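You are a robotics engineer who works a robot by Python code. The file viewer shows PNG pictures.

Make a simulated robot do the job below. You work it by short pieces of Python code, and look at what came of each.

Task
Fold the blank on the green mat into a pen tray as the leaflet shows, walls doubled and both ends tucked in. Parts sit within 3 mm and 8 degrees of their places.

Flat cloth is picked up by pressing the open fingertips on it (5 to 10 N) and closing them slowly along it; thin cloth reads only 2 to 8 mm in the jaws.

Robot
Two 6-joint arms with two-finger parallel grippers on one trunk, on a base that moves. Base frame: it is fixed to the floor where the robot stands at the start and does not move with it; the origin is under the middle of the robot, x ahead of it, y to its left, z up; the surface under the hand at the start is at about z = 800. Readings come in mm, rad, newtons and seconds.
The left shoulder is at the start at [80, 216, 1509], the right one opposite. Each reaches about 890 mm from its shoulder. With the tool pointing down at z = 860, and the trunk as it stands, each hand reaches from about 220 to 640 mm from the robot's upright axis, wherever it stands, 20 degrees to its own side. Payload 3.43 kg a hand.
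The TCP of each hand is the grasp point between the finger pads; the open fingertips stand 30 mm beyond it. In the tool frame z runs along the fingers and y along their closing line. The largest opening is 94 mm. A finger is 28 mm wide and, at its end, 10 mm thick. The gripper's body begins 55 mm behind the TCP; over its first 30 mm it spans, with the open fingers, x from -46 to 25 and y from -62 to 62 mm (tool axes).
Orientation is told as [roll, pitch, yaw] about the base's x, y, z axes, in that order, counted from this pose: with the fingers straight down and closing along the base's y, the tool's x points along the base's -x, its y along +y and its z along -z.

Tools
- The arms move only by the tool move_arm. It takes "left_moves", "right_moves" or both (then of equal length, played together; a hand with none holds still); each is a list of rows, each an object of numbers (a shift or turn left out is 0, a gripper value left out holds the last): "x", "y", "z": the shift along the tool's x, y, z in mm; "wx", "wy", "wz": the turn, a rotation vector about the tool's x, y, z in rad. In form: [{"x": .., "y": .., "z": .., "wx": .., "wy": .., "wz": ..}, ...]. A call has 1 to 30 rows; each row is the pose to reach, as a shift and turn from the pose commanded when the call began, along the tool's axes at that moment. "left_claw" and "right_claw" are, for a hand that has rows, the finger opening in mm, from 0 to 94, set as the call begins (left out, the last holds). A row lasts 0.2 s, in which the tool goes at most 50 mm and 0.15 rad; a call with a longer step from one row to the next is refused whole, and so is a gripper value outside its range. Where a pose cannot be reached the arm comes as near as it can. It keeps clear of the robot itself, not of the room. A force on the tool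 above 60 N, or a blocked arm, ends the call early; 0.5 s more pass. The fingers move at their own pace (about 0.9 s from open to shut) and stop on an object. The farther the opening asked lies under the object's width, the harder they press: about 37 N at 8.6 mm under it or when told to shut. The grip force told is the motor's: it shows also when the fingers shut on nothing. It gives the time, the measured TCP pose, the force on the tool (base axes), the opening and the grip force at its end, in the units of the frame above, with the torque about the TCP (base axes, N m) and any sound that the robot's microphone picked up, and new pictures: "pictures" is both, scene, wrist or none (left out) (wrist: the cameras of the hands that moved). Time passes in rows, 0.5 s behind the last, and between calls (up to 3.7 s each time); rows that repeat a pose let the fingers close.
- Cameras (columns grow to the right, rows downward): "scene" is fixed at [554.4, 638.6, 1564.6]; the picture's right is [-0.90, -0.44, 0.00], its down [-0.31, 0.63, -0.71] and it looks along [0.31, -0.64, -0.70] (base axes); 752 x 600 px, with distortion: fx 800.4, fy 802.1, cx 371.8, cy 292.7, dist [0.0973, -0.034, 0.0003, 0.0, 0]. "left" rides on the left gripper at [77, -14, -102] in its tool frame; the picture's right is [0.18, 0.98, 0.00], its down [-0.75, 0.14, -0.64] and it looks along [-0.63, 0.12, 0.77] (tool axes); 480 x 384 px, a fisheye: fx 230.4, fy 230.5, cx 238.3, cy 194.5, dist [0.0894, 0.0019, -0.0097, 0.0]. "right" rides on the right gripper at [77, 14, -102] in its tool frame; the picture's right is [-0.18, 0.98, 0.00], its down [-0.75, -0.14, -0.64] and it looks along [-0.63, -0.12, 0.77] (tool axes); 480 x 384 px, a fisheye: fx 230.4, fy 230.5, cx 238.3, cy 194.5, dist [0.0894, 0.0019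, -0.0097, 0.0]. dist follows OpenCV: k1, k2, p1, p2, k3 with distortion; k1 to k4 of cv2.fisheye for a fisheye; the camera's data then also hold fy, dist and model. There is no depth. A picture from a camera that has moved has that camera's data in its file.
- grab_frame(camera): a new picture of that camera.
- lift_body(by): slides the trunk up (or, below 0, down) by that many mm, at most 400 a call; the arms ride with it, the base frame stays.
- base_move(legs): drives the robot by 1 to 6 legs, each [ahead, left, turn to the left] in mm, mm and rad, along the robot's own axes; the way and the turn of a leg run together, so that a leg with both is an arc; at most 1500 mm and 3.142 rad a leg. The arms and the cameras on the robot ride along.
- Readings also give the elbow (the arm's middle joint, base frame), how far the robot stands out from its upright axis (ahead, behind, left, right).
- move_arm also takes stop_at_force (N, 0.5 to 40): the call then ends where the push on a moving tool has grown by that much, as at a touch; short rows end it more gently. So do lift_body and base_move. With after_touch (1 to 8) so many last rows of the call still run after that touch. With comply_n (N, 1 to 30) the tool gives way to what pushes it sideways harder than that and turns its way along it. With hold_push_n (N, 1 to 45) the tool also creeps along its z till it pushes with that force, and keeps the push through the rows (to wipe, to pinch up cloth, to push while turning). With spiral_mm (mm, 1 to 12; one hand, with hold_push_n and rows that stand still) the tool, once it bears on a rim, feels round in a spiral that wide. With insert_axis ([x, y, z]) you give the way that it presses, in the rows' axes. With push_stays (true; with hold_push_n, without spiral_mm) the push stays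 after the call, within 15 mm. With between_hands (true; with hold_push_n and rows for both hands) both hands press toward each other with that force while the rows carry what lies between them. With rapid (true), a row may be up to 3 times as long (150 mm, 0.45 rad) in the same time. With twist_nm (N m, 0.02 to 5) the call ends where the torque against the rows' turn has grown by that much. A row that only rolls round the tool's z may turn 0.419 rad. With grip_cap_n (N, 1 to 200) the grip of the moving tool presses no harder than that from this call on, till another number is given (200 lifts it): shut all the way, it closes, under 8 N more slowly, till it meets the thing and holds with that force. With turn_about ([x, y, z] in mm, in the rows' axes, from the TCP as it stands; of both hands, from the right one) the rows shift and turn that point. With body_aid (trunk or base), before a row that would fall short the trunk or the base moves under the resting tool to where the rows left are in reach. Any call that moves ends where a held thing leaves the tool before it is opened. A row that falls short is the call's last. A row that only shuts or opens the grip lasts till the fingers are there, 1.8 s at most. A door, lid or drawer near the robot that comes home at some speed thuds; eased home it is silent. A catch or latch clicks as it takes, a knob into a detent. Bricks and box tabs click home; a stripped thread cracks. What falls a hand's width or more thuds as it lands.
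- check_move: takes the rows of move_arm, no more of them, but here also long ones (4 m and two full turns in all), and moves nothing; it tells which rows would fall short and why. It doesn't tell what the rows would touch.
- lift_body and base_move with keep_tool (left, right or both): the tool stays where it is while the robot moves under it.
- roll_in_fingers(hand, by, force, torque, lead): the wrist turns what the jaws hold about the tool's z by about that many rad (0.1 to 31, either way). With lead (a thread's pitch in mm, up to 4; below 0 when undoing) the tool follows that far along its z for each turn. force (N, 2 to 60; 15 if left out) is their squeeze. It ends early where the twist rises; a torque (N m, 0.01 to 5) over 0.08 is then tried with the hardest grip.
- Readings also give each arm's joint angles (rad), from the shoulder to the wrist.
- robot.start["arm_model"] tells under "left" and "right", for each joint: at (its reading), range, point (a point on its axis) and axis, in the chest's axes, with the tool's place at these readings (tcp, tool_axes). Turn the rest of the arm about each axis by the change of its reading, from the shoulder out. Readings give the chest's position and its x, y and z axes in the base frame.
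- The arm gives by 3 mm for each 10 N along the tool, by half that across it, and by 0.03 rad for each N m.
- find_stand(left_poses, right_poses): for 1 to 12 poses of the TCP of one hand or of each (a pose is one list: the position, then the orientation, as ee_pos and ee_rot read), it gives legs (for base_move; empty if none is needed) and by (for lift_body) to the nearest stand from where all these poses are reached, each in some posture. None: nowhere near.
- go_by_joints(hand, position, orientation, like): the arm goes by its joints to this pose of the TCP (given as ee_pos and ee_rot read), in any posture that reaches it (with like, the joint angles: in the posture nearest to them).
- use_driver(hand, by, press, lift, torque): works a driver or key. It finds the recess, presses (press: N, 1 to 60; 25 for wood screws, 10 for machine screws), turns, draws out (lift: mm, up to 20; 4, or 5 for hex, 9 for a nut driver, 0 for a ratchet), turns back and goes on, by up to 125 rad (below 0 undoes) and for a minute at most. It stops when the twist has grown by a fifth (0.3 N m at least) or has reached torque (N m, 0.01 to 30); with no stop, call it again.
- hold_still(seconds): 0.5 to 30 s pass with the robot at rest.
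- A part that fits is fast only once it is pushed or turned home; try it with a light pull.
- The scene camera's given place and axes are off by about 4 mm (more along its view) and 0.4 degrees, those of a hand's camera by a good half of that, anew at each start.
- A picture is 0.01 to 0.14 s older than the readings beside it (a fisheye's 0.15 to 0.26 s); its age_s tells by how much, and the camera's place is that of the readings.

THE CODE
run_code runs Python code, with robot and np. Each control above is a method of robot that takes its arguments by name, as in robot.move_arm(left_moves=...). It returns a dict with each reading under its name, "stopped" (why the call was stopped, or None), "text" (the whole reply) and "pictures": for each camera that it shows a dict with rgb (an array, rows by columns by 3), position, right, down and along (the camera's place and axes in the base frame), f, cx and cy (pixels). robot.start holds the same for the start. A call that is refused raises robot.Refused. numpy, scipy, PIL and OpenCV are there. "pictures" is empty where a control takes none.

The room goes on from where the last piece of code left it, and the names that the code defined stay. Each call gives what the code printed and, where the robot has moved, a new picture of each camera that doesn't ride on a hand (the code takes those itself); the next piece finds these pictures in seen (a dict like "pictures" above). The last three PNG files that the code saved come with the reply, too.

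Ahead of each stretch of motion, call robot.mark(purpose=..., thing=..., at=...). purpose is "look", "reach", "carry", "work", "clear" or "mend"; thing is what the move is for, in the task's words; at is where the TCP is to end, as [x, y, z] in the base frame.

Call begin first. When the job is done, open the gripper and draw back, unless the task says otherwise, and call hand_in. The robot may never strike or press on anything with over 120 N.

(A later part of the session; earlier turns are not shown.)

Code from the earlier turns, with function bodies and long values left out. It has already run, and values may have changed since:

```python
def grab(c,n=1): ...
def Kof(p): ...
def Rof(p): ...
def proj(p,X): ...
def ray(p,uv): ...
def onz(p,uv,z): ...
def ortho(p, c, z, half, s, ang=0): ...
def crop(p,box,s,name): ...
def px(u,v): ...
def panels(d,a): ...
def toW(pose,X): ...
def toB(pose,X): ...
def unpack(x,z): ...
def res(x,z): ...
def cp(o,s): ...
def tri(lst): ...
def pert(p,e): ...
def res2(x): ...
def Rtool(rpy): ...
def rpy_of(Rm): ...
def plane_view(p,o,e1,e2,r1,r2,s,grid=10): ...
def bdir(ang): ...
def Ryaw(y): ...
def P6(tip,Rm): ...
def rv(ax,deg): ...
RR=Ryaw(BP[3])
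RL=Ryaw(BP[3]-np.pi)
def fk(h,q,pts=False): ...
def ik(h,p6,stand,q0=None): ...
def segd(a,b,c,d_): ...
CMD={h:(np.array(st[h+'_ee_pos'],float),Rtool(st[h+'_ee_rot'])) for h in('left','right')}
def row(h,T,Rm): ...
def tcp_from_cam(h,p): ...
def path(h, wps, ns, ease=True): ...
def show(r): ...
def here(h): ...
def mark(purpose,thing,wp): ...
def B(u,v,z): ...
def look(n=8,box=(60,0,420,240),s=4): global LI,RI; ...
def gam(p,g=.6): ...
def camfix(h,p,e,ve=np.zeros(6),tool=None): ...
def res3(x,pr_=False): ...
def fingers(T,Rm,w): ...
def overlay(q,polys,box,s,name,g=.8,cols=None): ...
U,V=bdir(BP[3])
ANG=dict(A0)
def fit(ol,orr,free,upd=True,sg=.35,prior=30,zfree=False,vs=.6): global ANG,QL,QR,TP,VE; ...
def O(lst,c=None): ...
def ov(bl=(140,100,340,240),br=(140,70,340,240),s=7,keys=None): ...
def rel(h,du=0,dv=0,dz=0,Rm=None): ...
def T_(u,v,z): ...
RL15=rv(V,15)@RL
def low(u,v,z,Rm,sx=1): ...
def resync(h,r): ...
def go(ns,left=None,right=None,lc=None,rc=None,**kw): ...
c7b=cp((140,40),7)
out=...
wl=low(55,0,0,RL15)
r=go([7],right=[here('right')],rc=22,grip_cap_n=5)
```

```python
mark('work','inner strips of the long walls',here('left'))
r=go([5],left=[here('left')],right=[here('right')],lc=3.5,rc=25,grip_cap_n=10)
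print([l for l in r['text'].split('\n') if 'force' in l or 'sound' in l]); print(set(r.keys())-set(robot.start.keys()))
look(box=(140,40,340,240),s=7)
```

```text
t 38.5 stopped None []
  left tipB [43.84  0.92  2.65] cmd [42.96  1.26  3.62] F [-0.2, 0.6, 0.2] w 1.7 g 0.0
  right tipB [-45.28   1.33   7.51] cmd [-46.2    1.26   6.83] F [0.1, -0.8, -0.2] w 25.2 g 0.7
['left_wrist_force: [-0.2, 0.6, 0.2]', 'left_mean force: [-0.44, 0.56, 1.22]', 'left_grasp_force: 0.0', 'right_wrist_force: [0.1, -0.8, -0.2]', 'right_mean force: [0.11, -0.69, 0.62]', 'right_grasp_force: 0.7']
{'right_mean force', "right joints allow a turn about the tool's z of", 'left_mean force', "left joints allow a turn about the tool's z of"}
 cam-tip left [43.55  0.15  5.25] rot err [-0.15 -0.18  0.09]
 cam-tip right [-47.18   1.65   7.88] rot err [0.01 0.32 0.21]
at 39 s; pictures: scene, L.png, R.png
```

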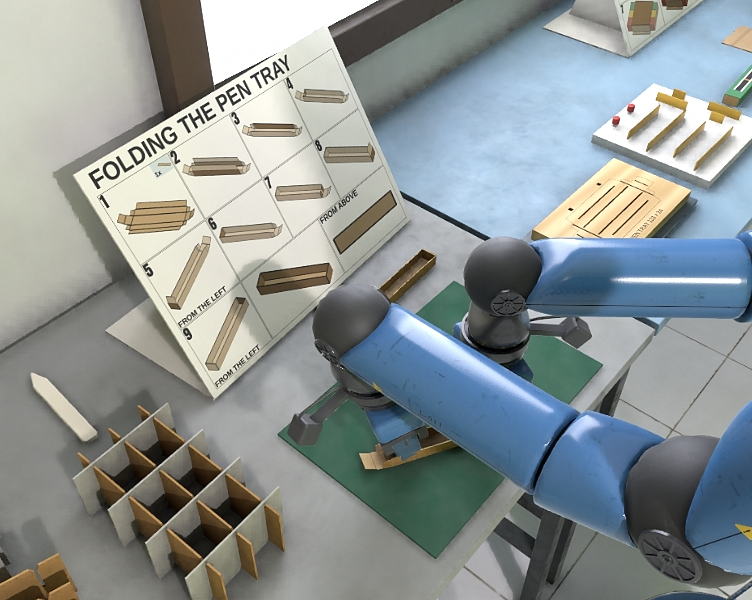

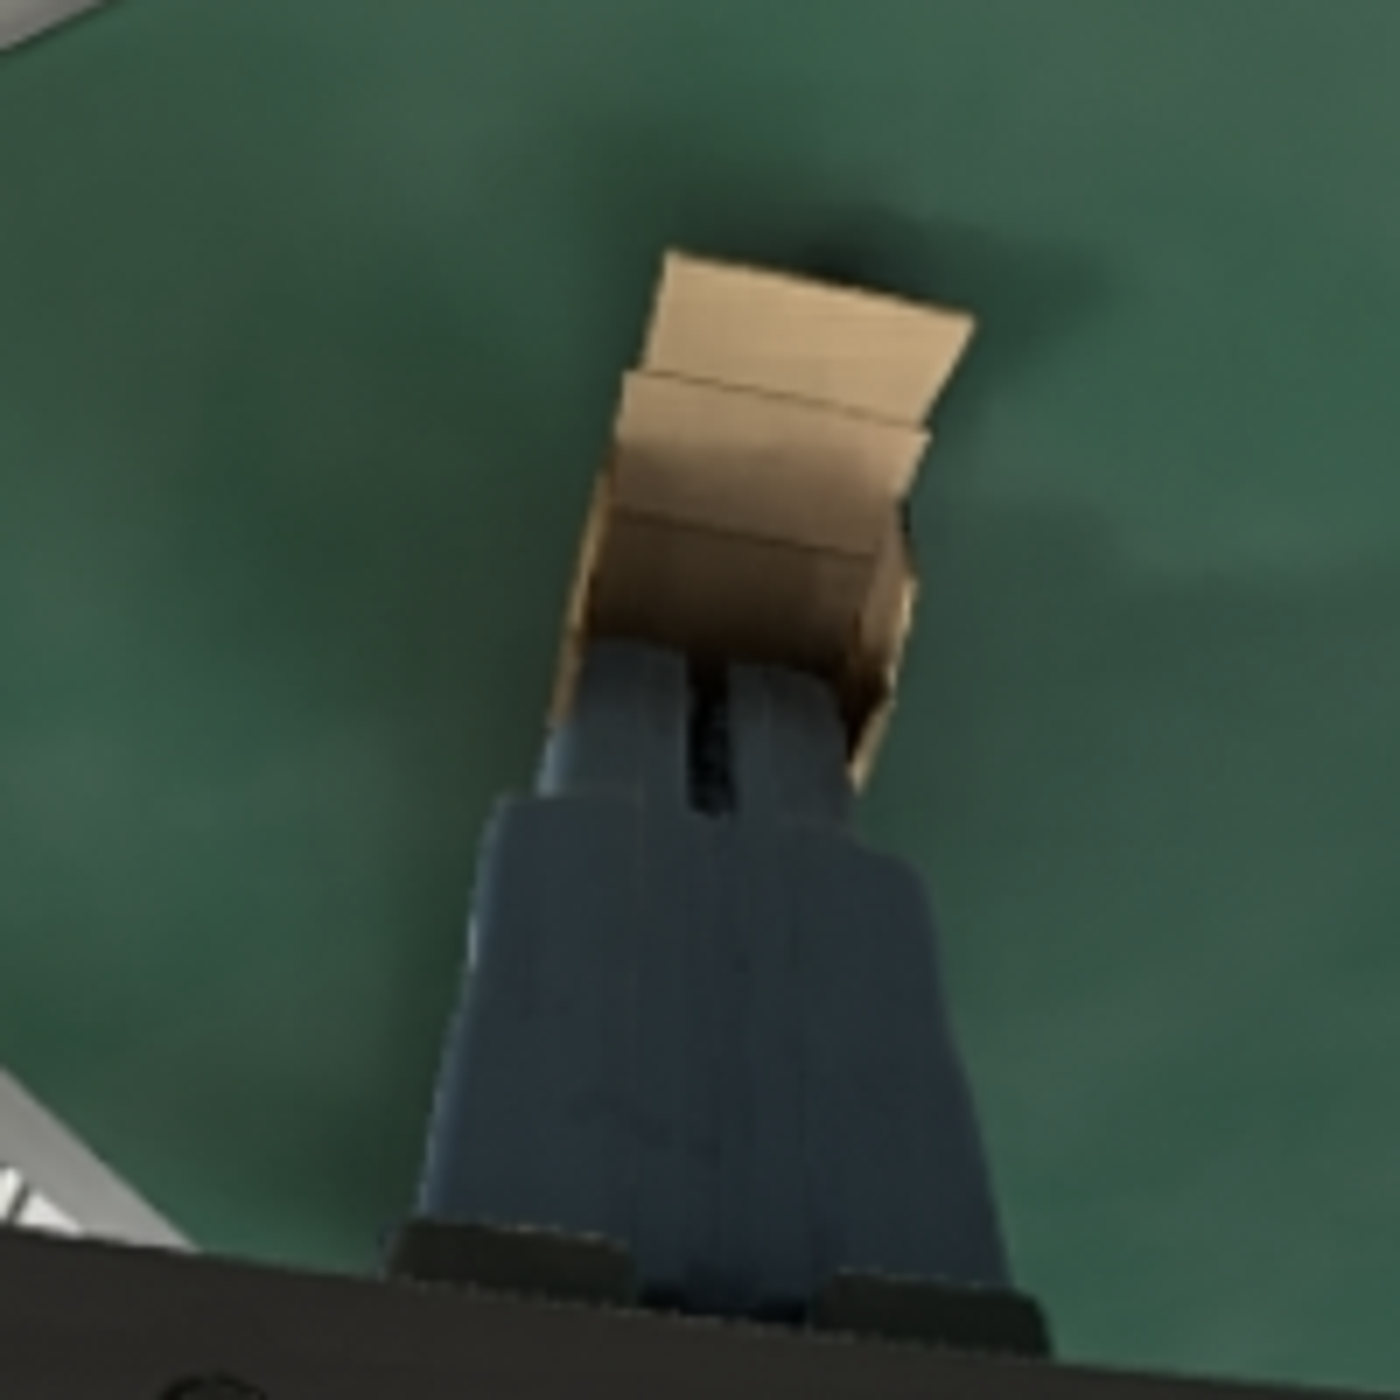

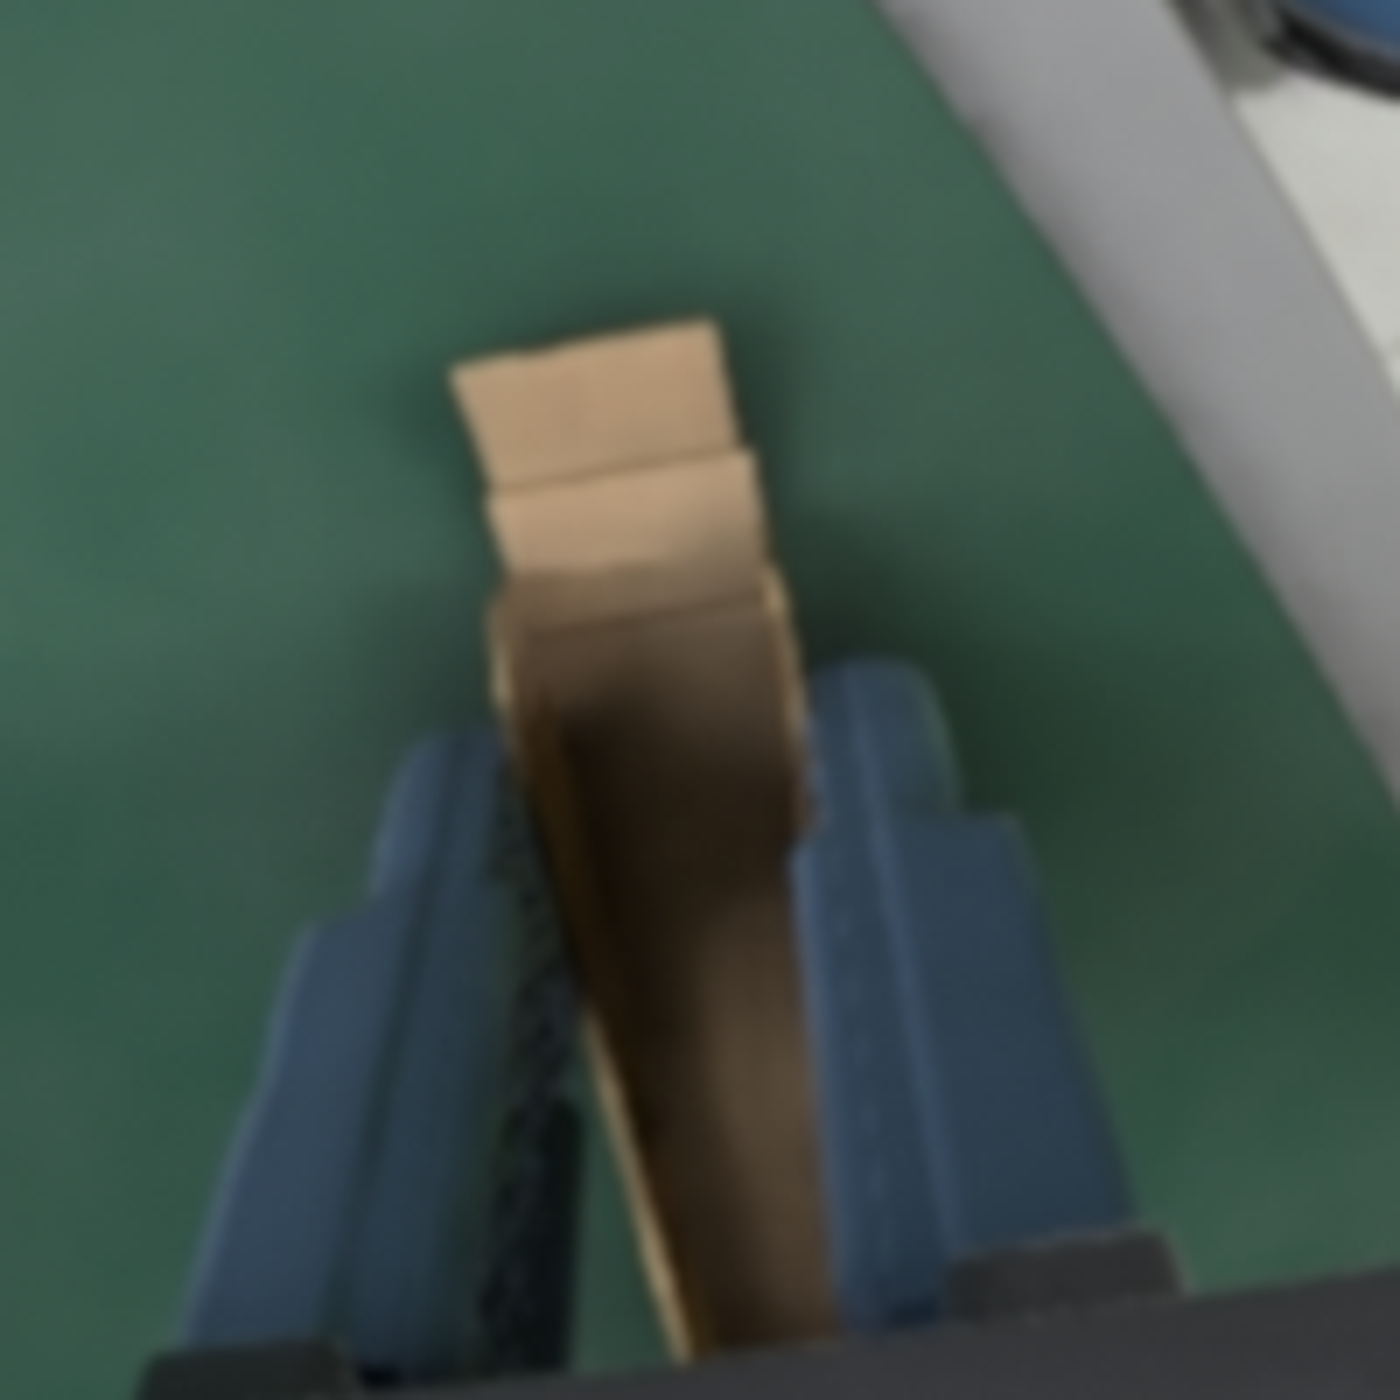

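```python
wl=rel('left',du=3,dz=22)
mark('clear','inner strips of the long walls',wl)
r=go([3,6,3],left=[here('left'),wl,wl],lc=0)
look(box=(140,40,340,240),s=7)
```

```text
t 41.5 stopped None []
  left tipB [48.7   2.47 24.65] cmd [45.96  1.26 25.62] F [0.8, 0.5, -0.7] w 0.0 g 28.7
  right tipB [-46.48   1.36   7.41] cmd [-46.2    1.26   6.83] F [0.5, 0.0, 0.2] w 25.3 g 0.1
 cam-tip left [48.44  0.93 25.86] rot err [-0.11 -0.09 -0.02]
 cam-tip right [-47.06   1.62   7.56] rot err [-0.02  0.33  0.18]
at 42 s; pictures: scene, L.png, R.png
```

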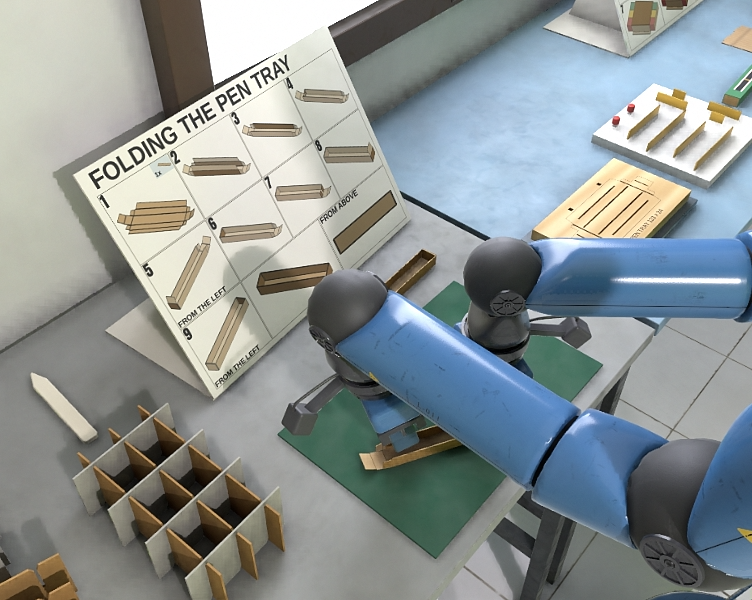

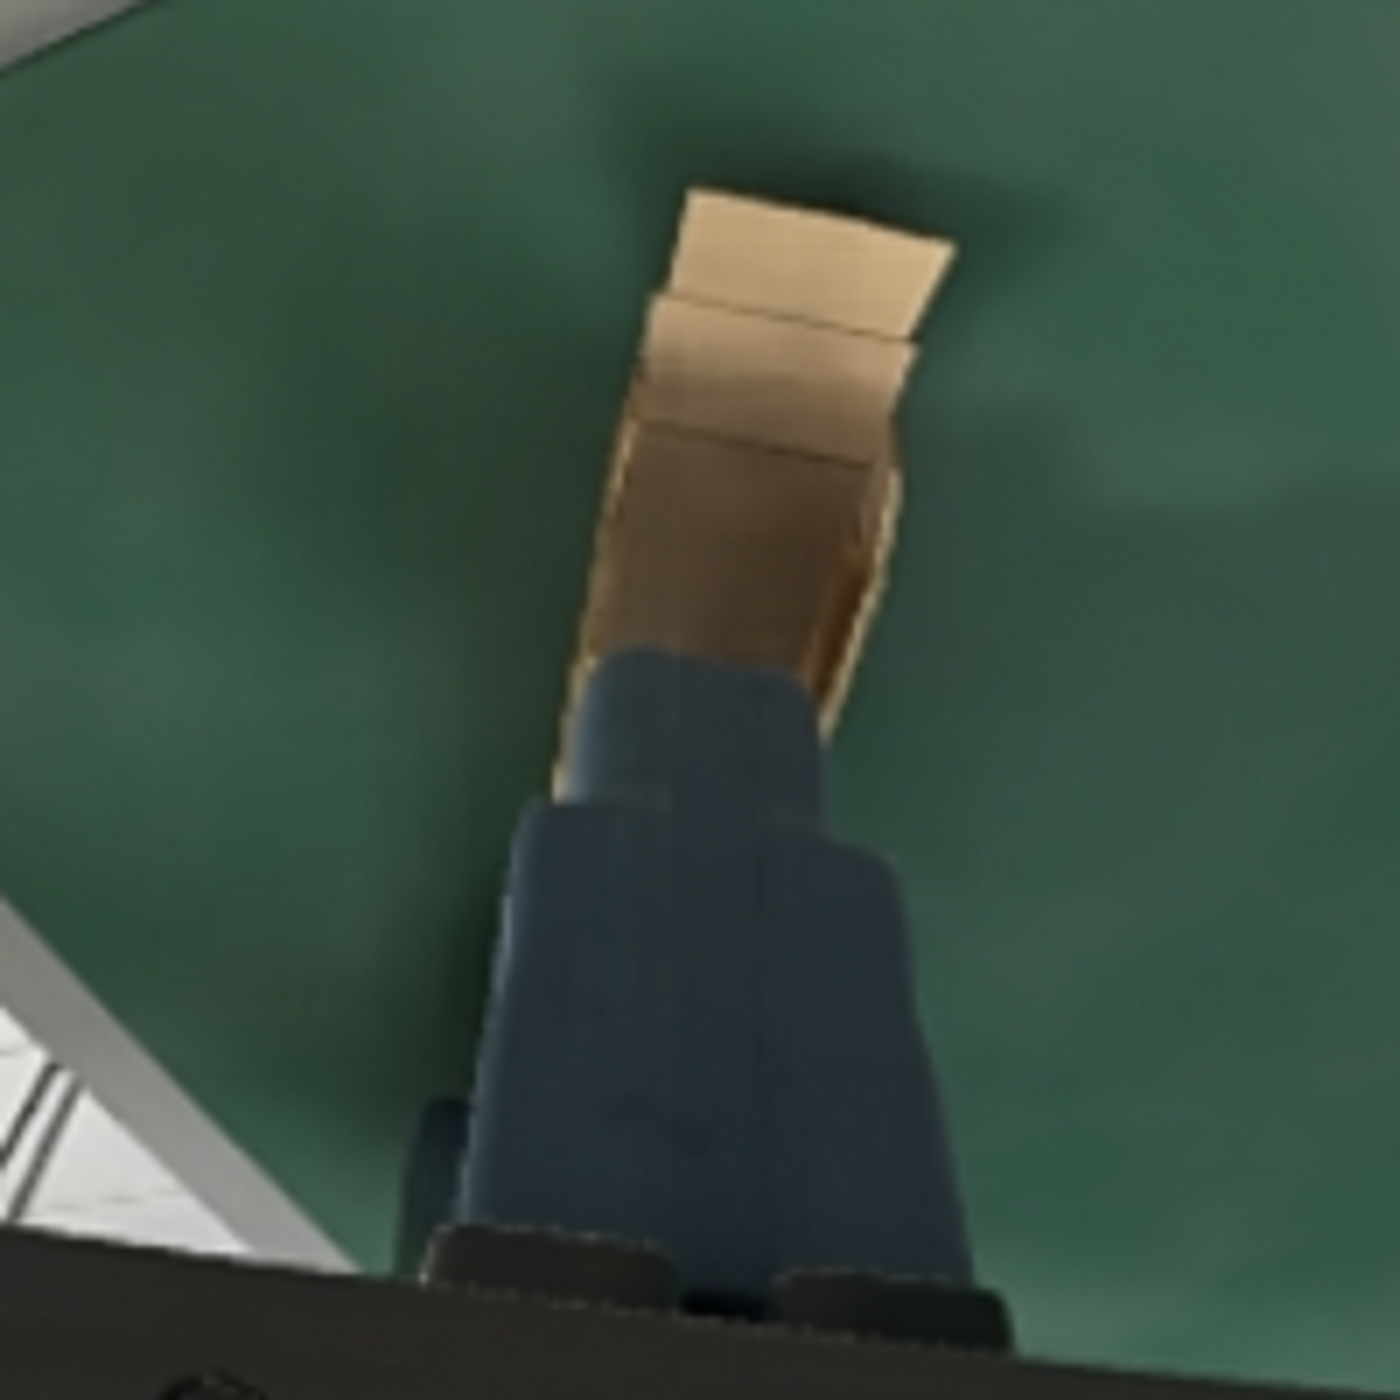

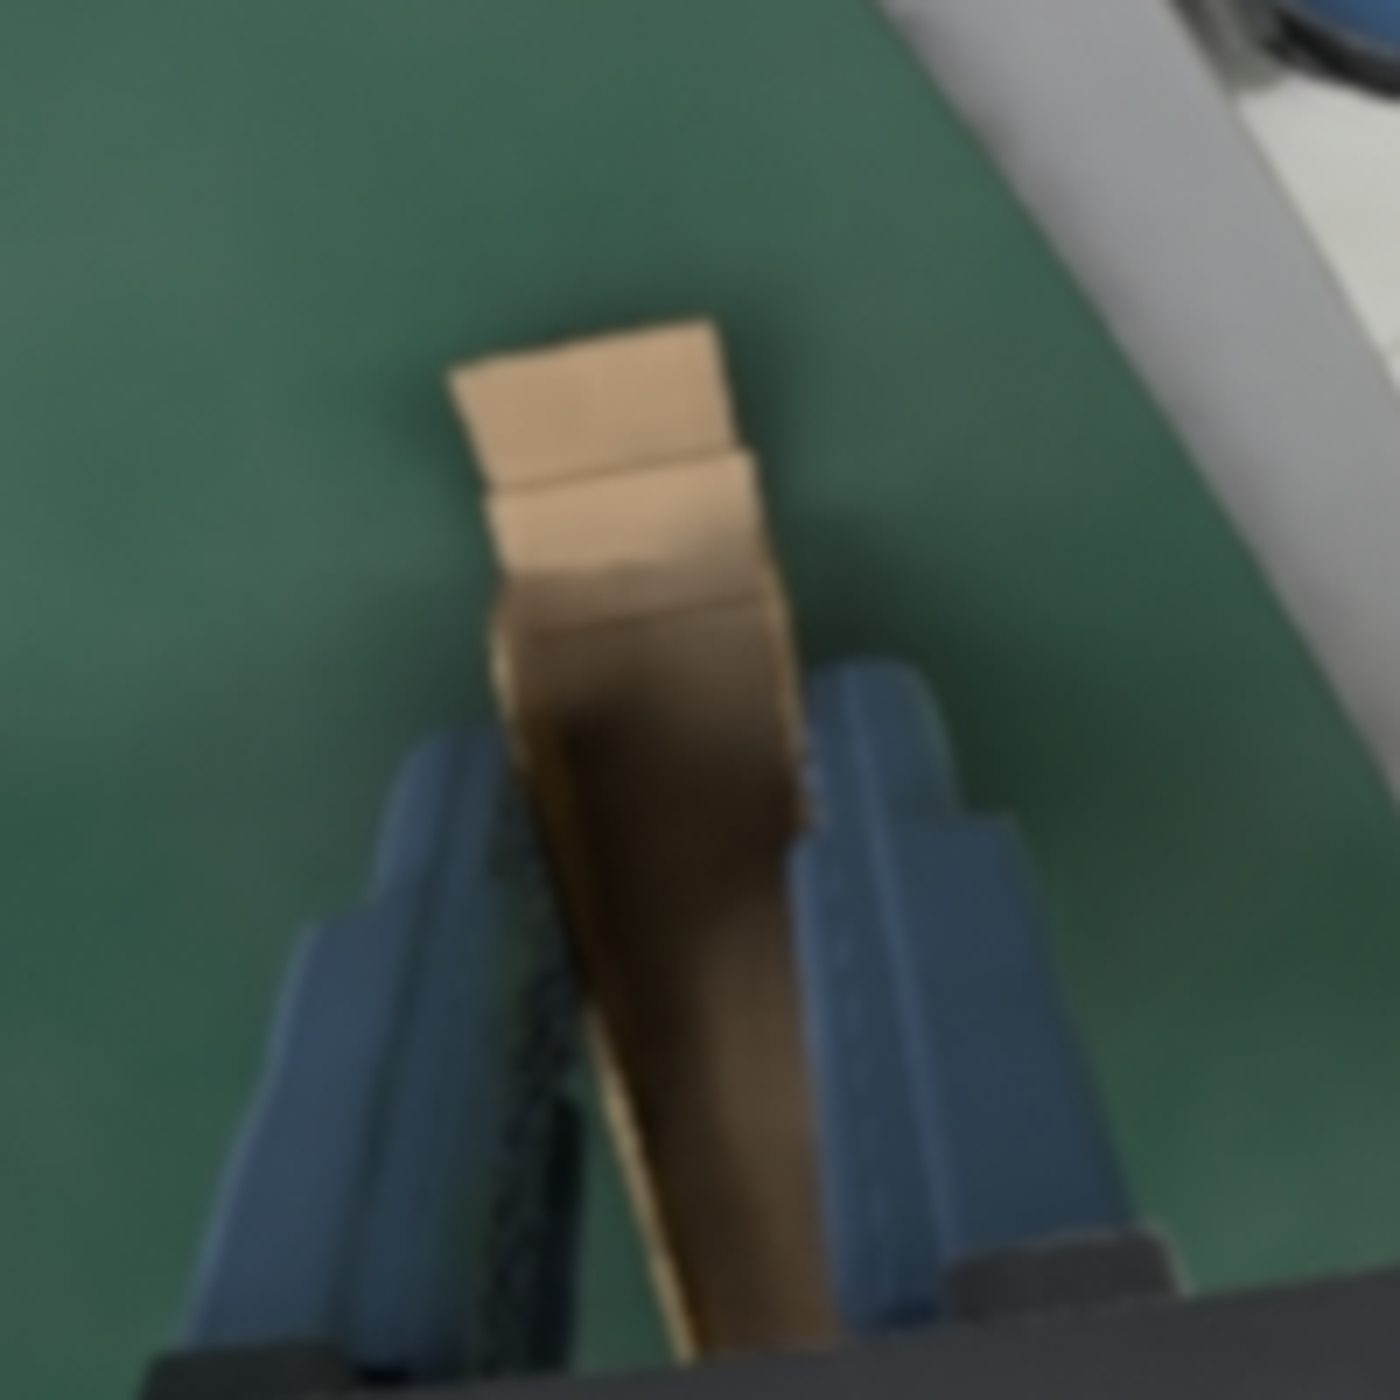

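```python
look(n=16)
crop(gam(LI,.6),(205,60,290,160),15,'L.png'); crop(gam(RI,.6),(190,80,280,180),15,'R.png')
```

```text
cam-tip left [48.44  0.93 25.86] rot err [-0.11 -0.09 -0.02]
 cam-tip right [-47.06   1.62   7.56] rot err [-0.02  0.33  0.18]
at 42 s; pictures: L.png, R.png
```

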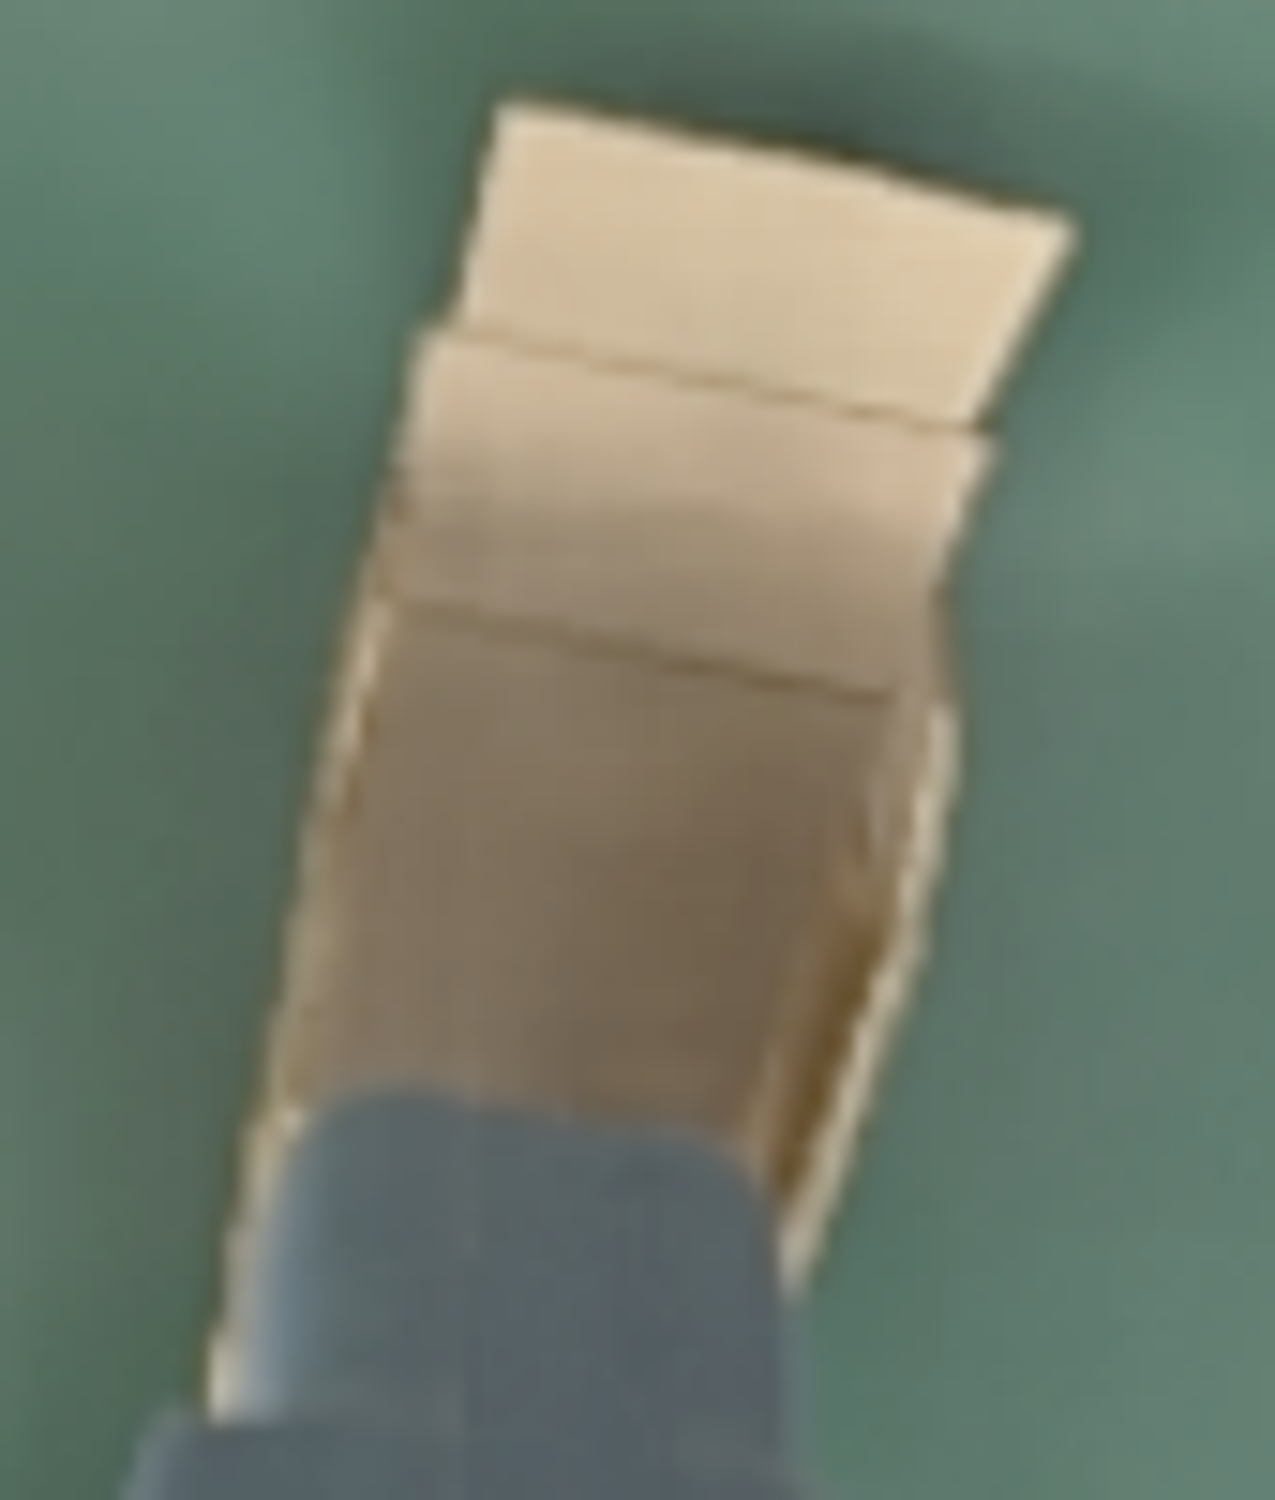

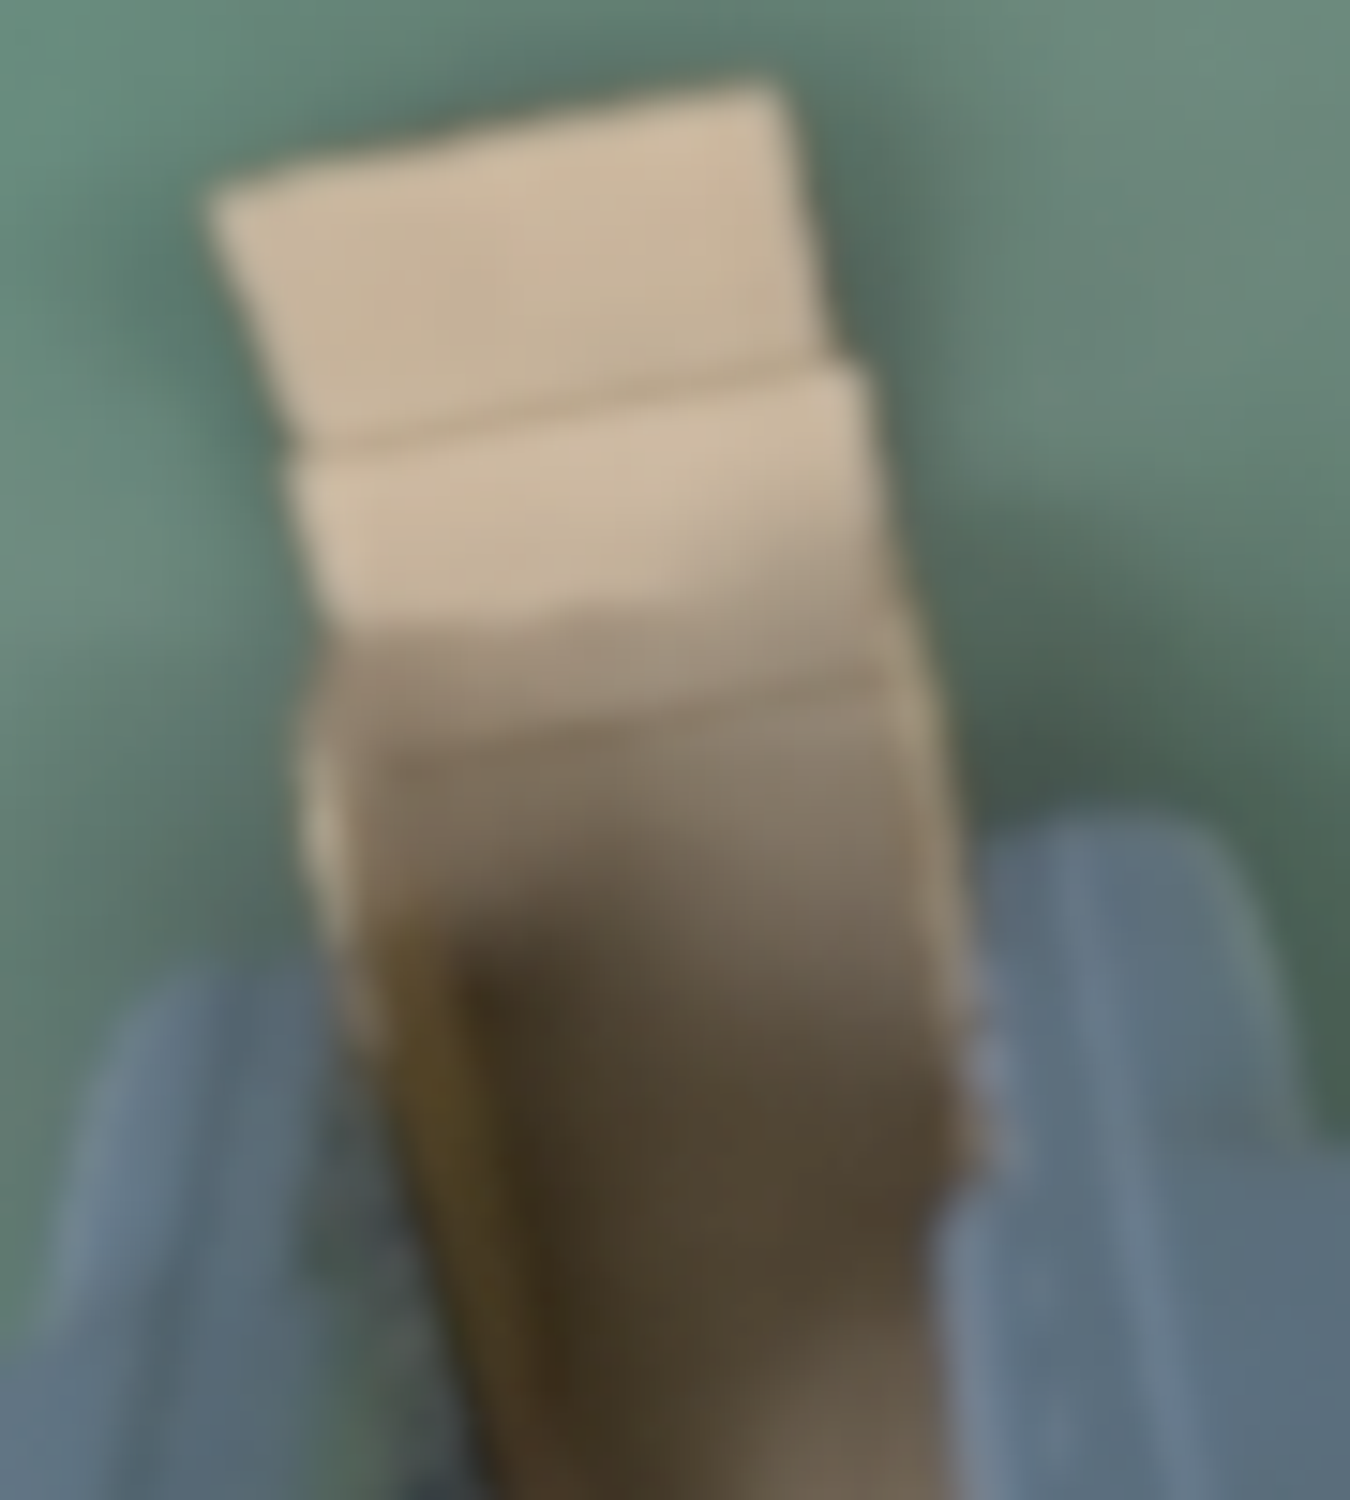

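```python
cl=cp((205,60),15); cr=cp((190,80),15)
ANG.update(iN=3.1,iF=3.1,wN=1.57,wF=1.57)
out=fit(O([('iA',2,497,95),('iA',3,1082,218),('wA',2,420,322),('wA',3,1003,437),('floor',3,375,600),('floor',0,905,701),('iF',(0,1),835,1150),('iN',(0,1),277,1060),('iF',(2,3),775,1030),('iN',(2,3),322,1000)],cl),
O([('iB',3,195,190),('iB',2,785,70),('wB',3,277,456),('wB',2,866,358),('floor',1,368,775),('floor',2,905,682),('iF',(2,3),500,1150),('iF',(0,1),360,1020),('iN',(0,1),965,1000)],cr),['wN','wF','iN','iF'])
ov((205,60,290,160),(190,80,280,180),13)
```

```text
tray [717.38 125.04 804.3 ] inB [2.39 0.56 0.01] yaw 46.13 {'wN': (89.0, 0.7), 'wF': (89.5, 0.7), 'iN': (173.9, 1.2), 'iF': (173.9, 0.9)}
  left tip in tray [44.97  1.5  25.28] cmd [43.56  1.19 25.62] dv [-1.19 -0.35 -0.58]
  right tip in tray [-48.39  -0.12   7.03] cmd [-48.59   0.14   6.83] dv [ 1.19  0.35 -0.52]
at 42 s; pictures: L.png, R.png
```

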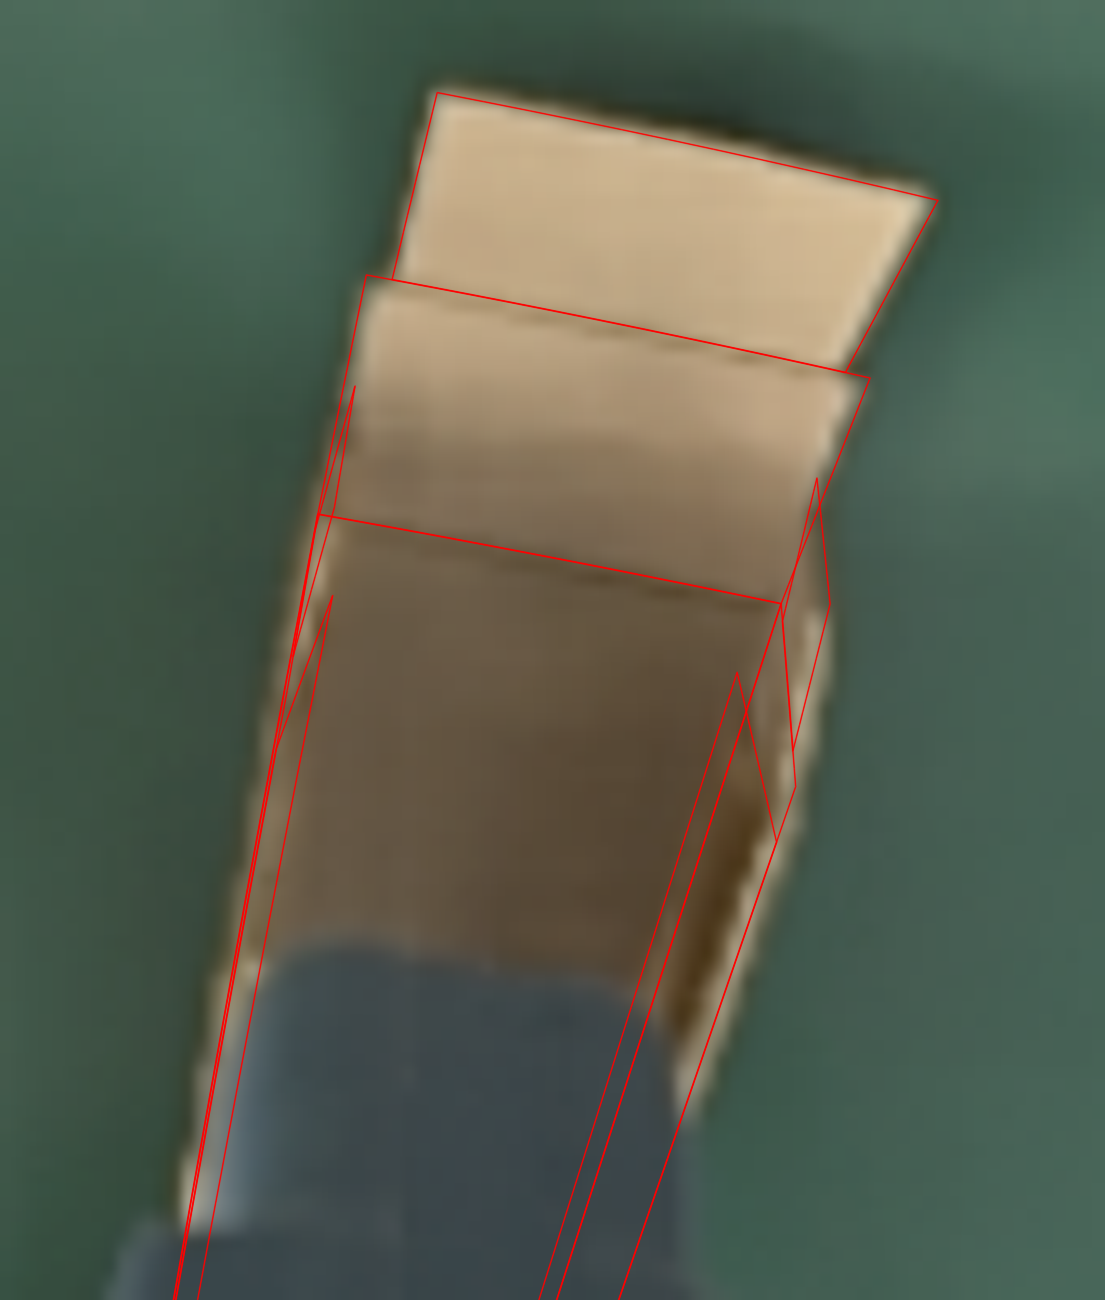

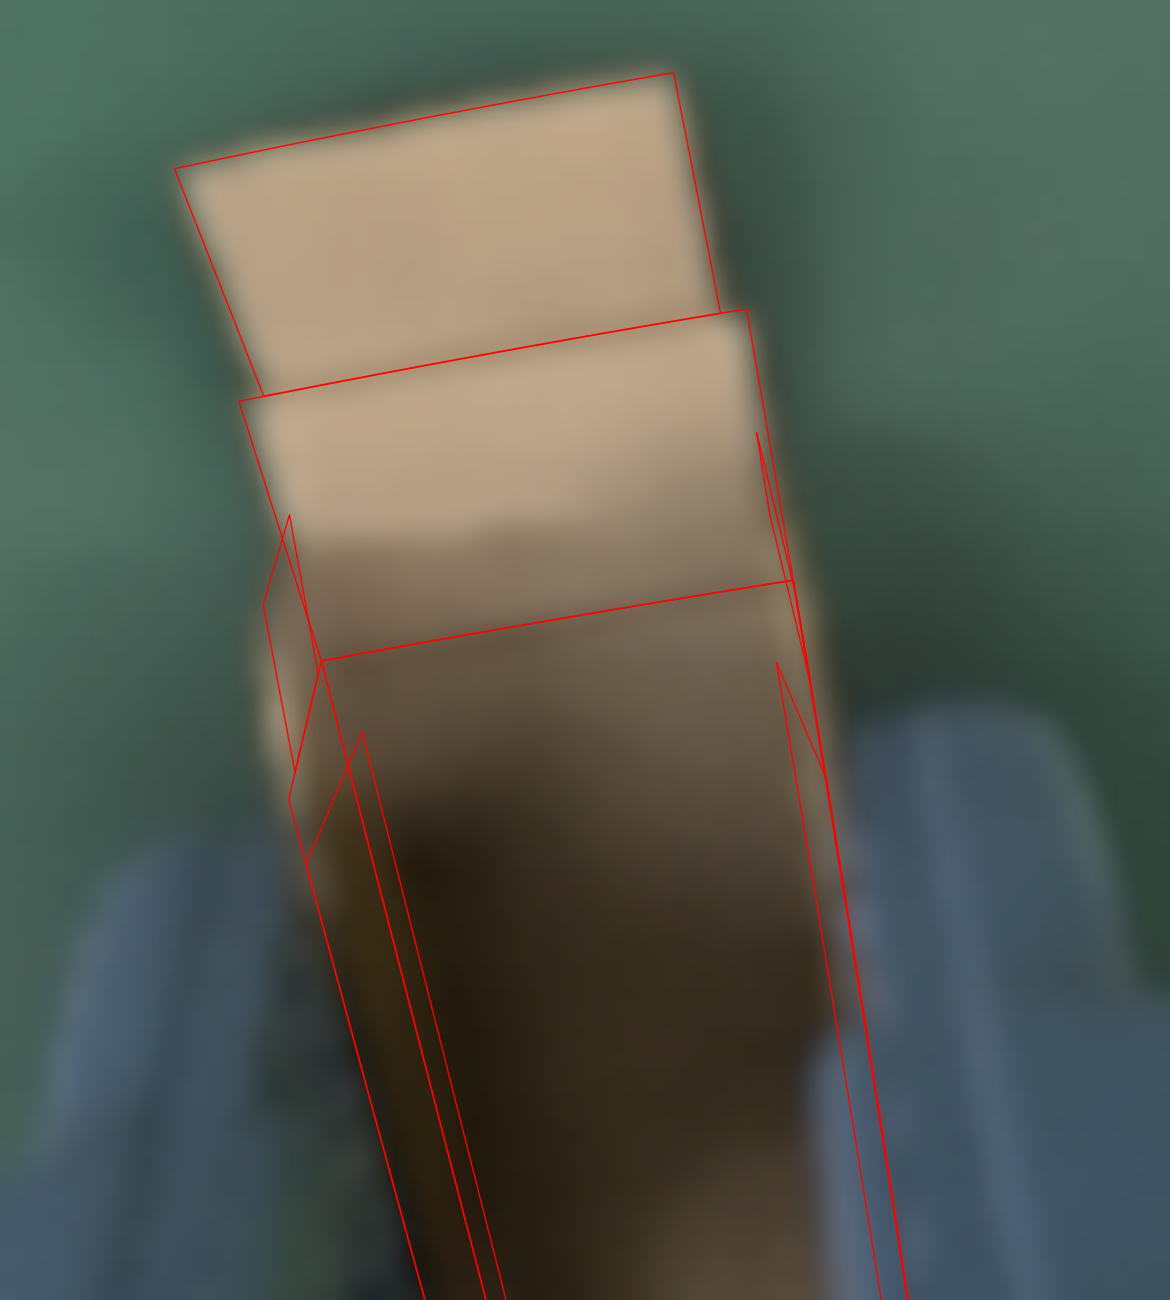

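```python
CMD['left']=(out['left'],CMD['left'][1]); CMD['right']=(out['right'],CMD['right'][1])
RLm=rv(V,-10)@RL
wl=low(72,0,15,RLm,-1); wr=(T_(-55,0,-1.3),RR)
mark('reach','ears at the left end',wl)
r=go([4,3,2,3],left=[low(60,0,24,RL,-1),low(72,0,20,RLm,-1),wl,wl],right=[here('right'),wr,wr,wr],lc=35,rc=31,grip_cap_n=20)
look(box=(140,60,340,240),s=7); c7c=cp((140,60),7)
```

```text
t 44.0 stopped None []
  left tipB [86.74 -0.62 14.85] cmd [88.17 -0.27 17.44] F [0.1, 0.1, 0.4] w 35.2 g 0.0
  right tipB [-52.93   3.4   -0.89] cmd [-52.61   1.19  -1.29] F [0.1, -0.3, 0.1] w 31.1 g 0.0
 cam-tip left [85.36 -0.11 17.73] rot err [-0.38 -0.22 -0.06]
 cam-tip right [-53.07   2.4   -0.59] rot err [0.08 0.31 0.19]
at 44 s; pictures: scene, L.png, R.png
```

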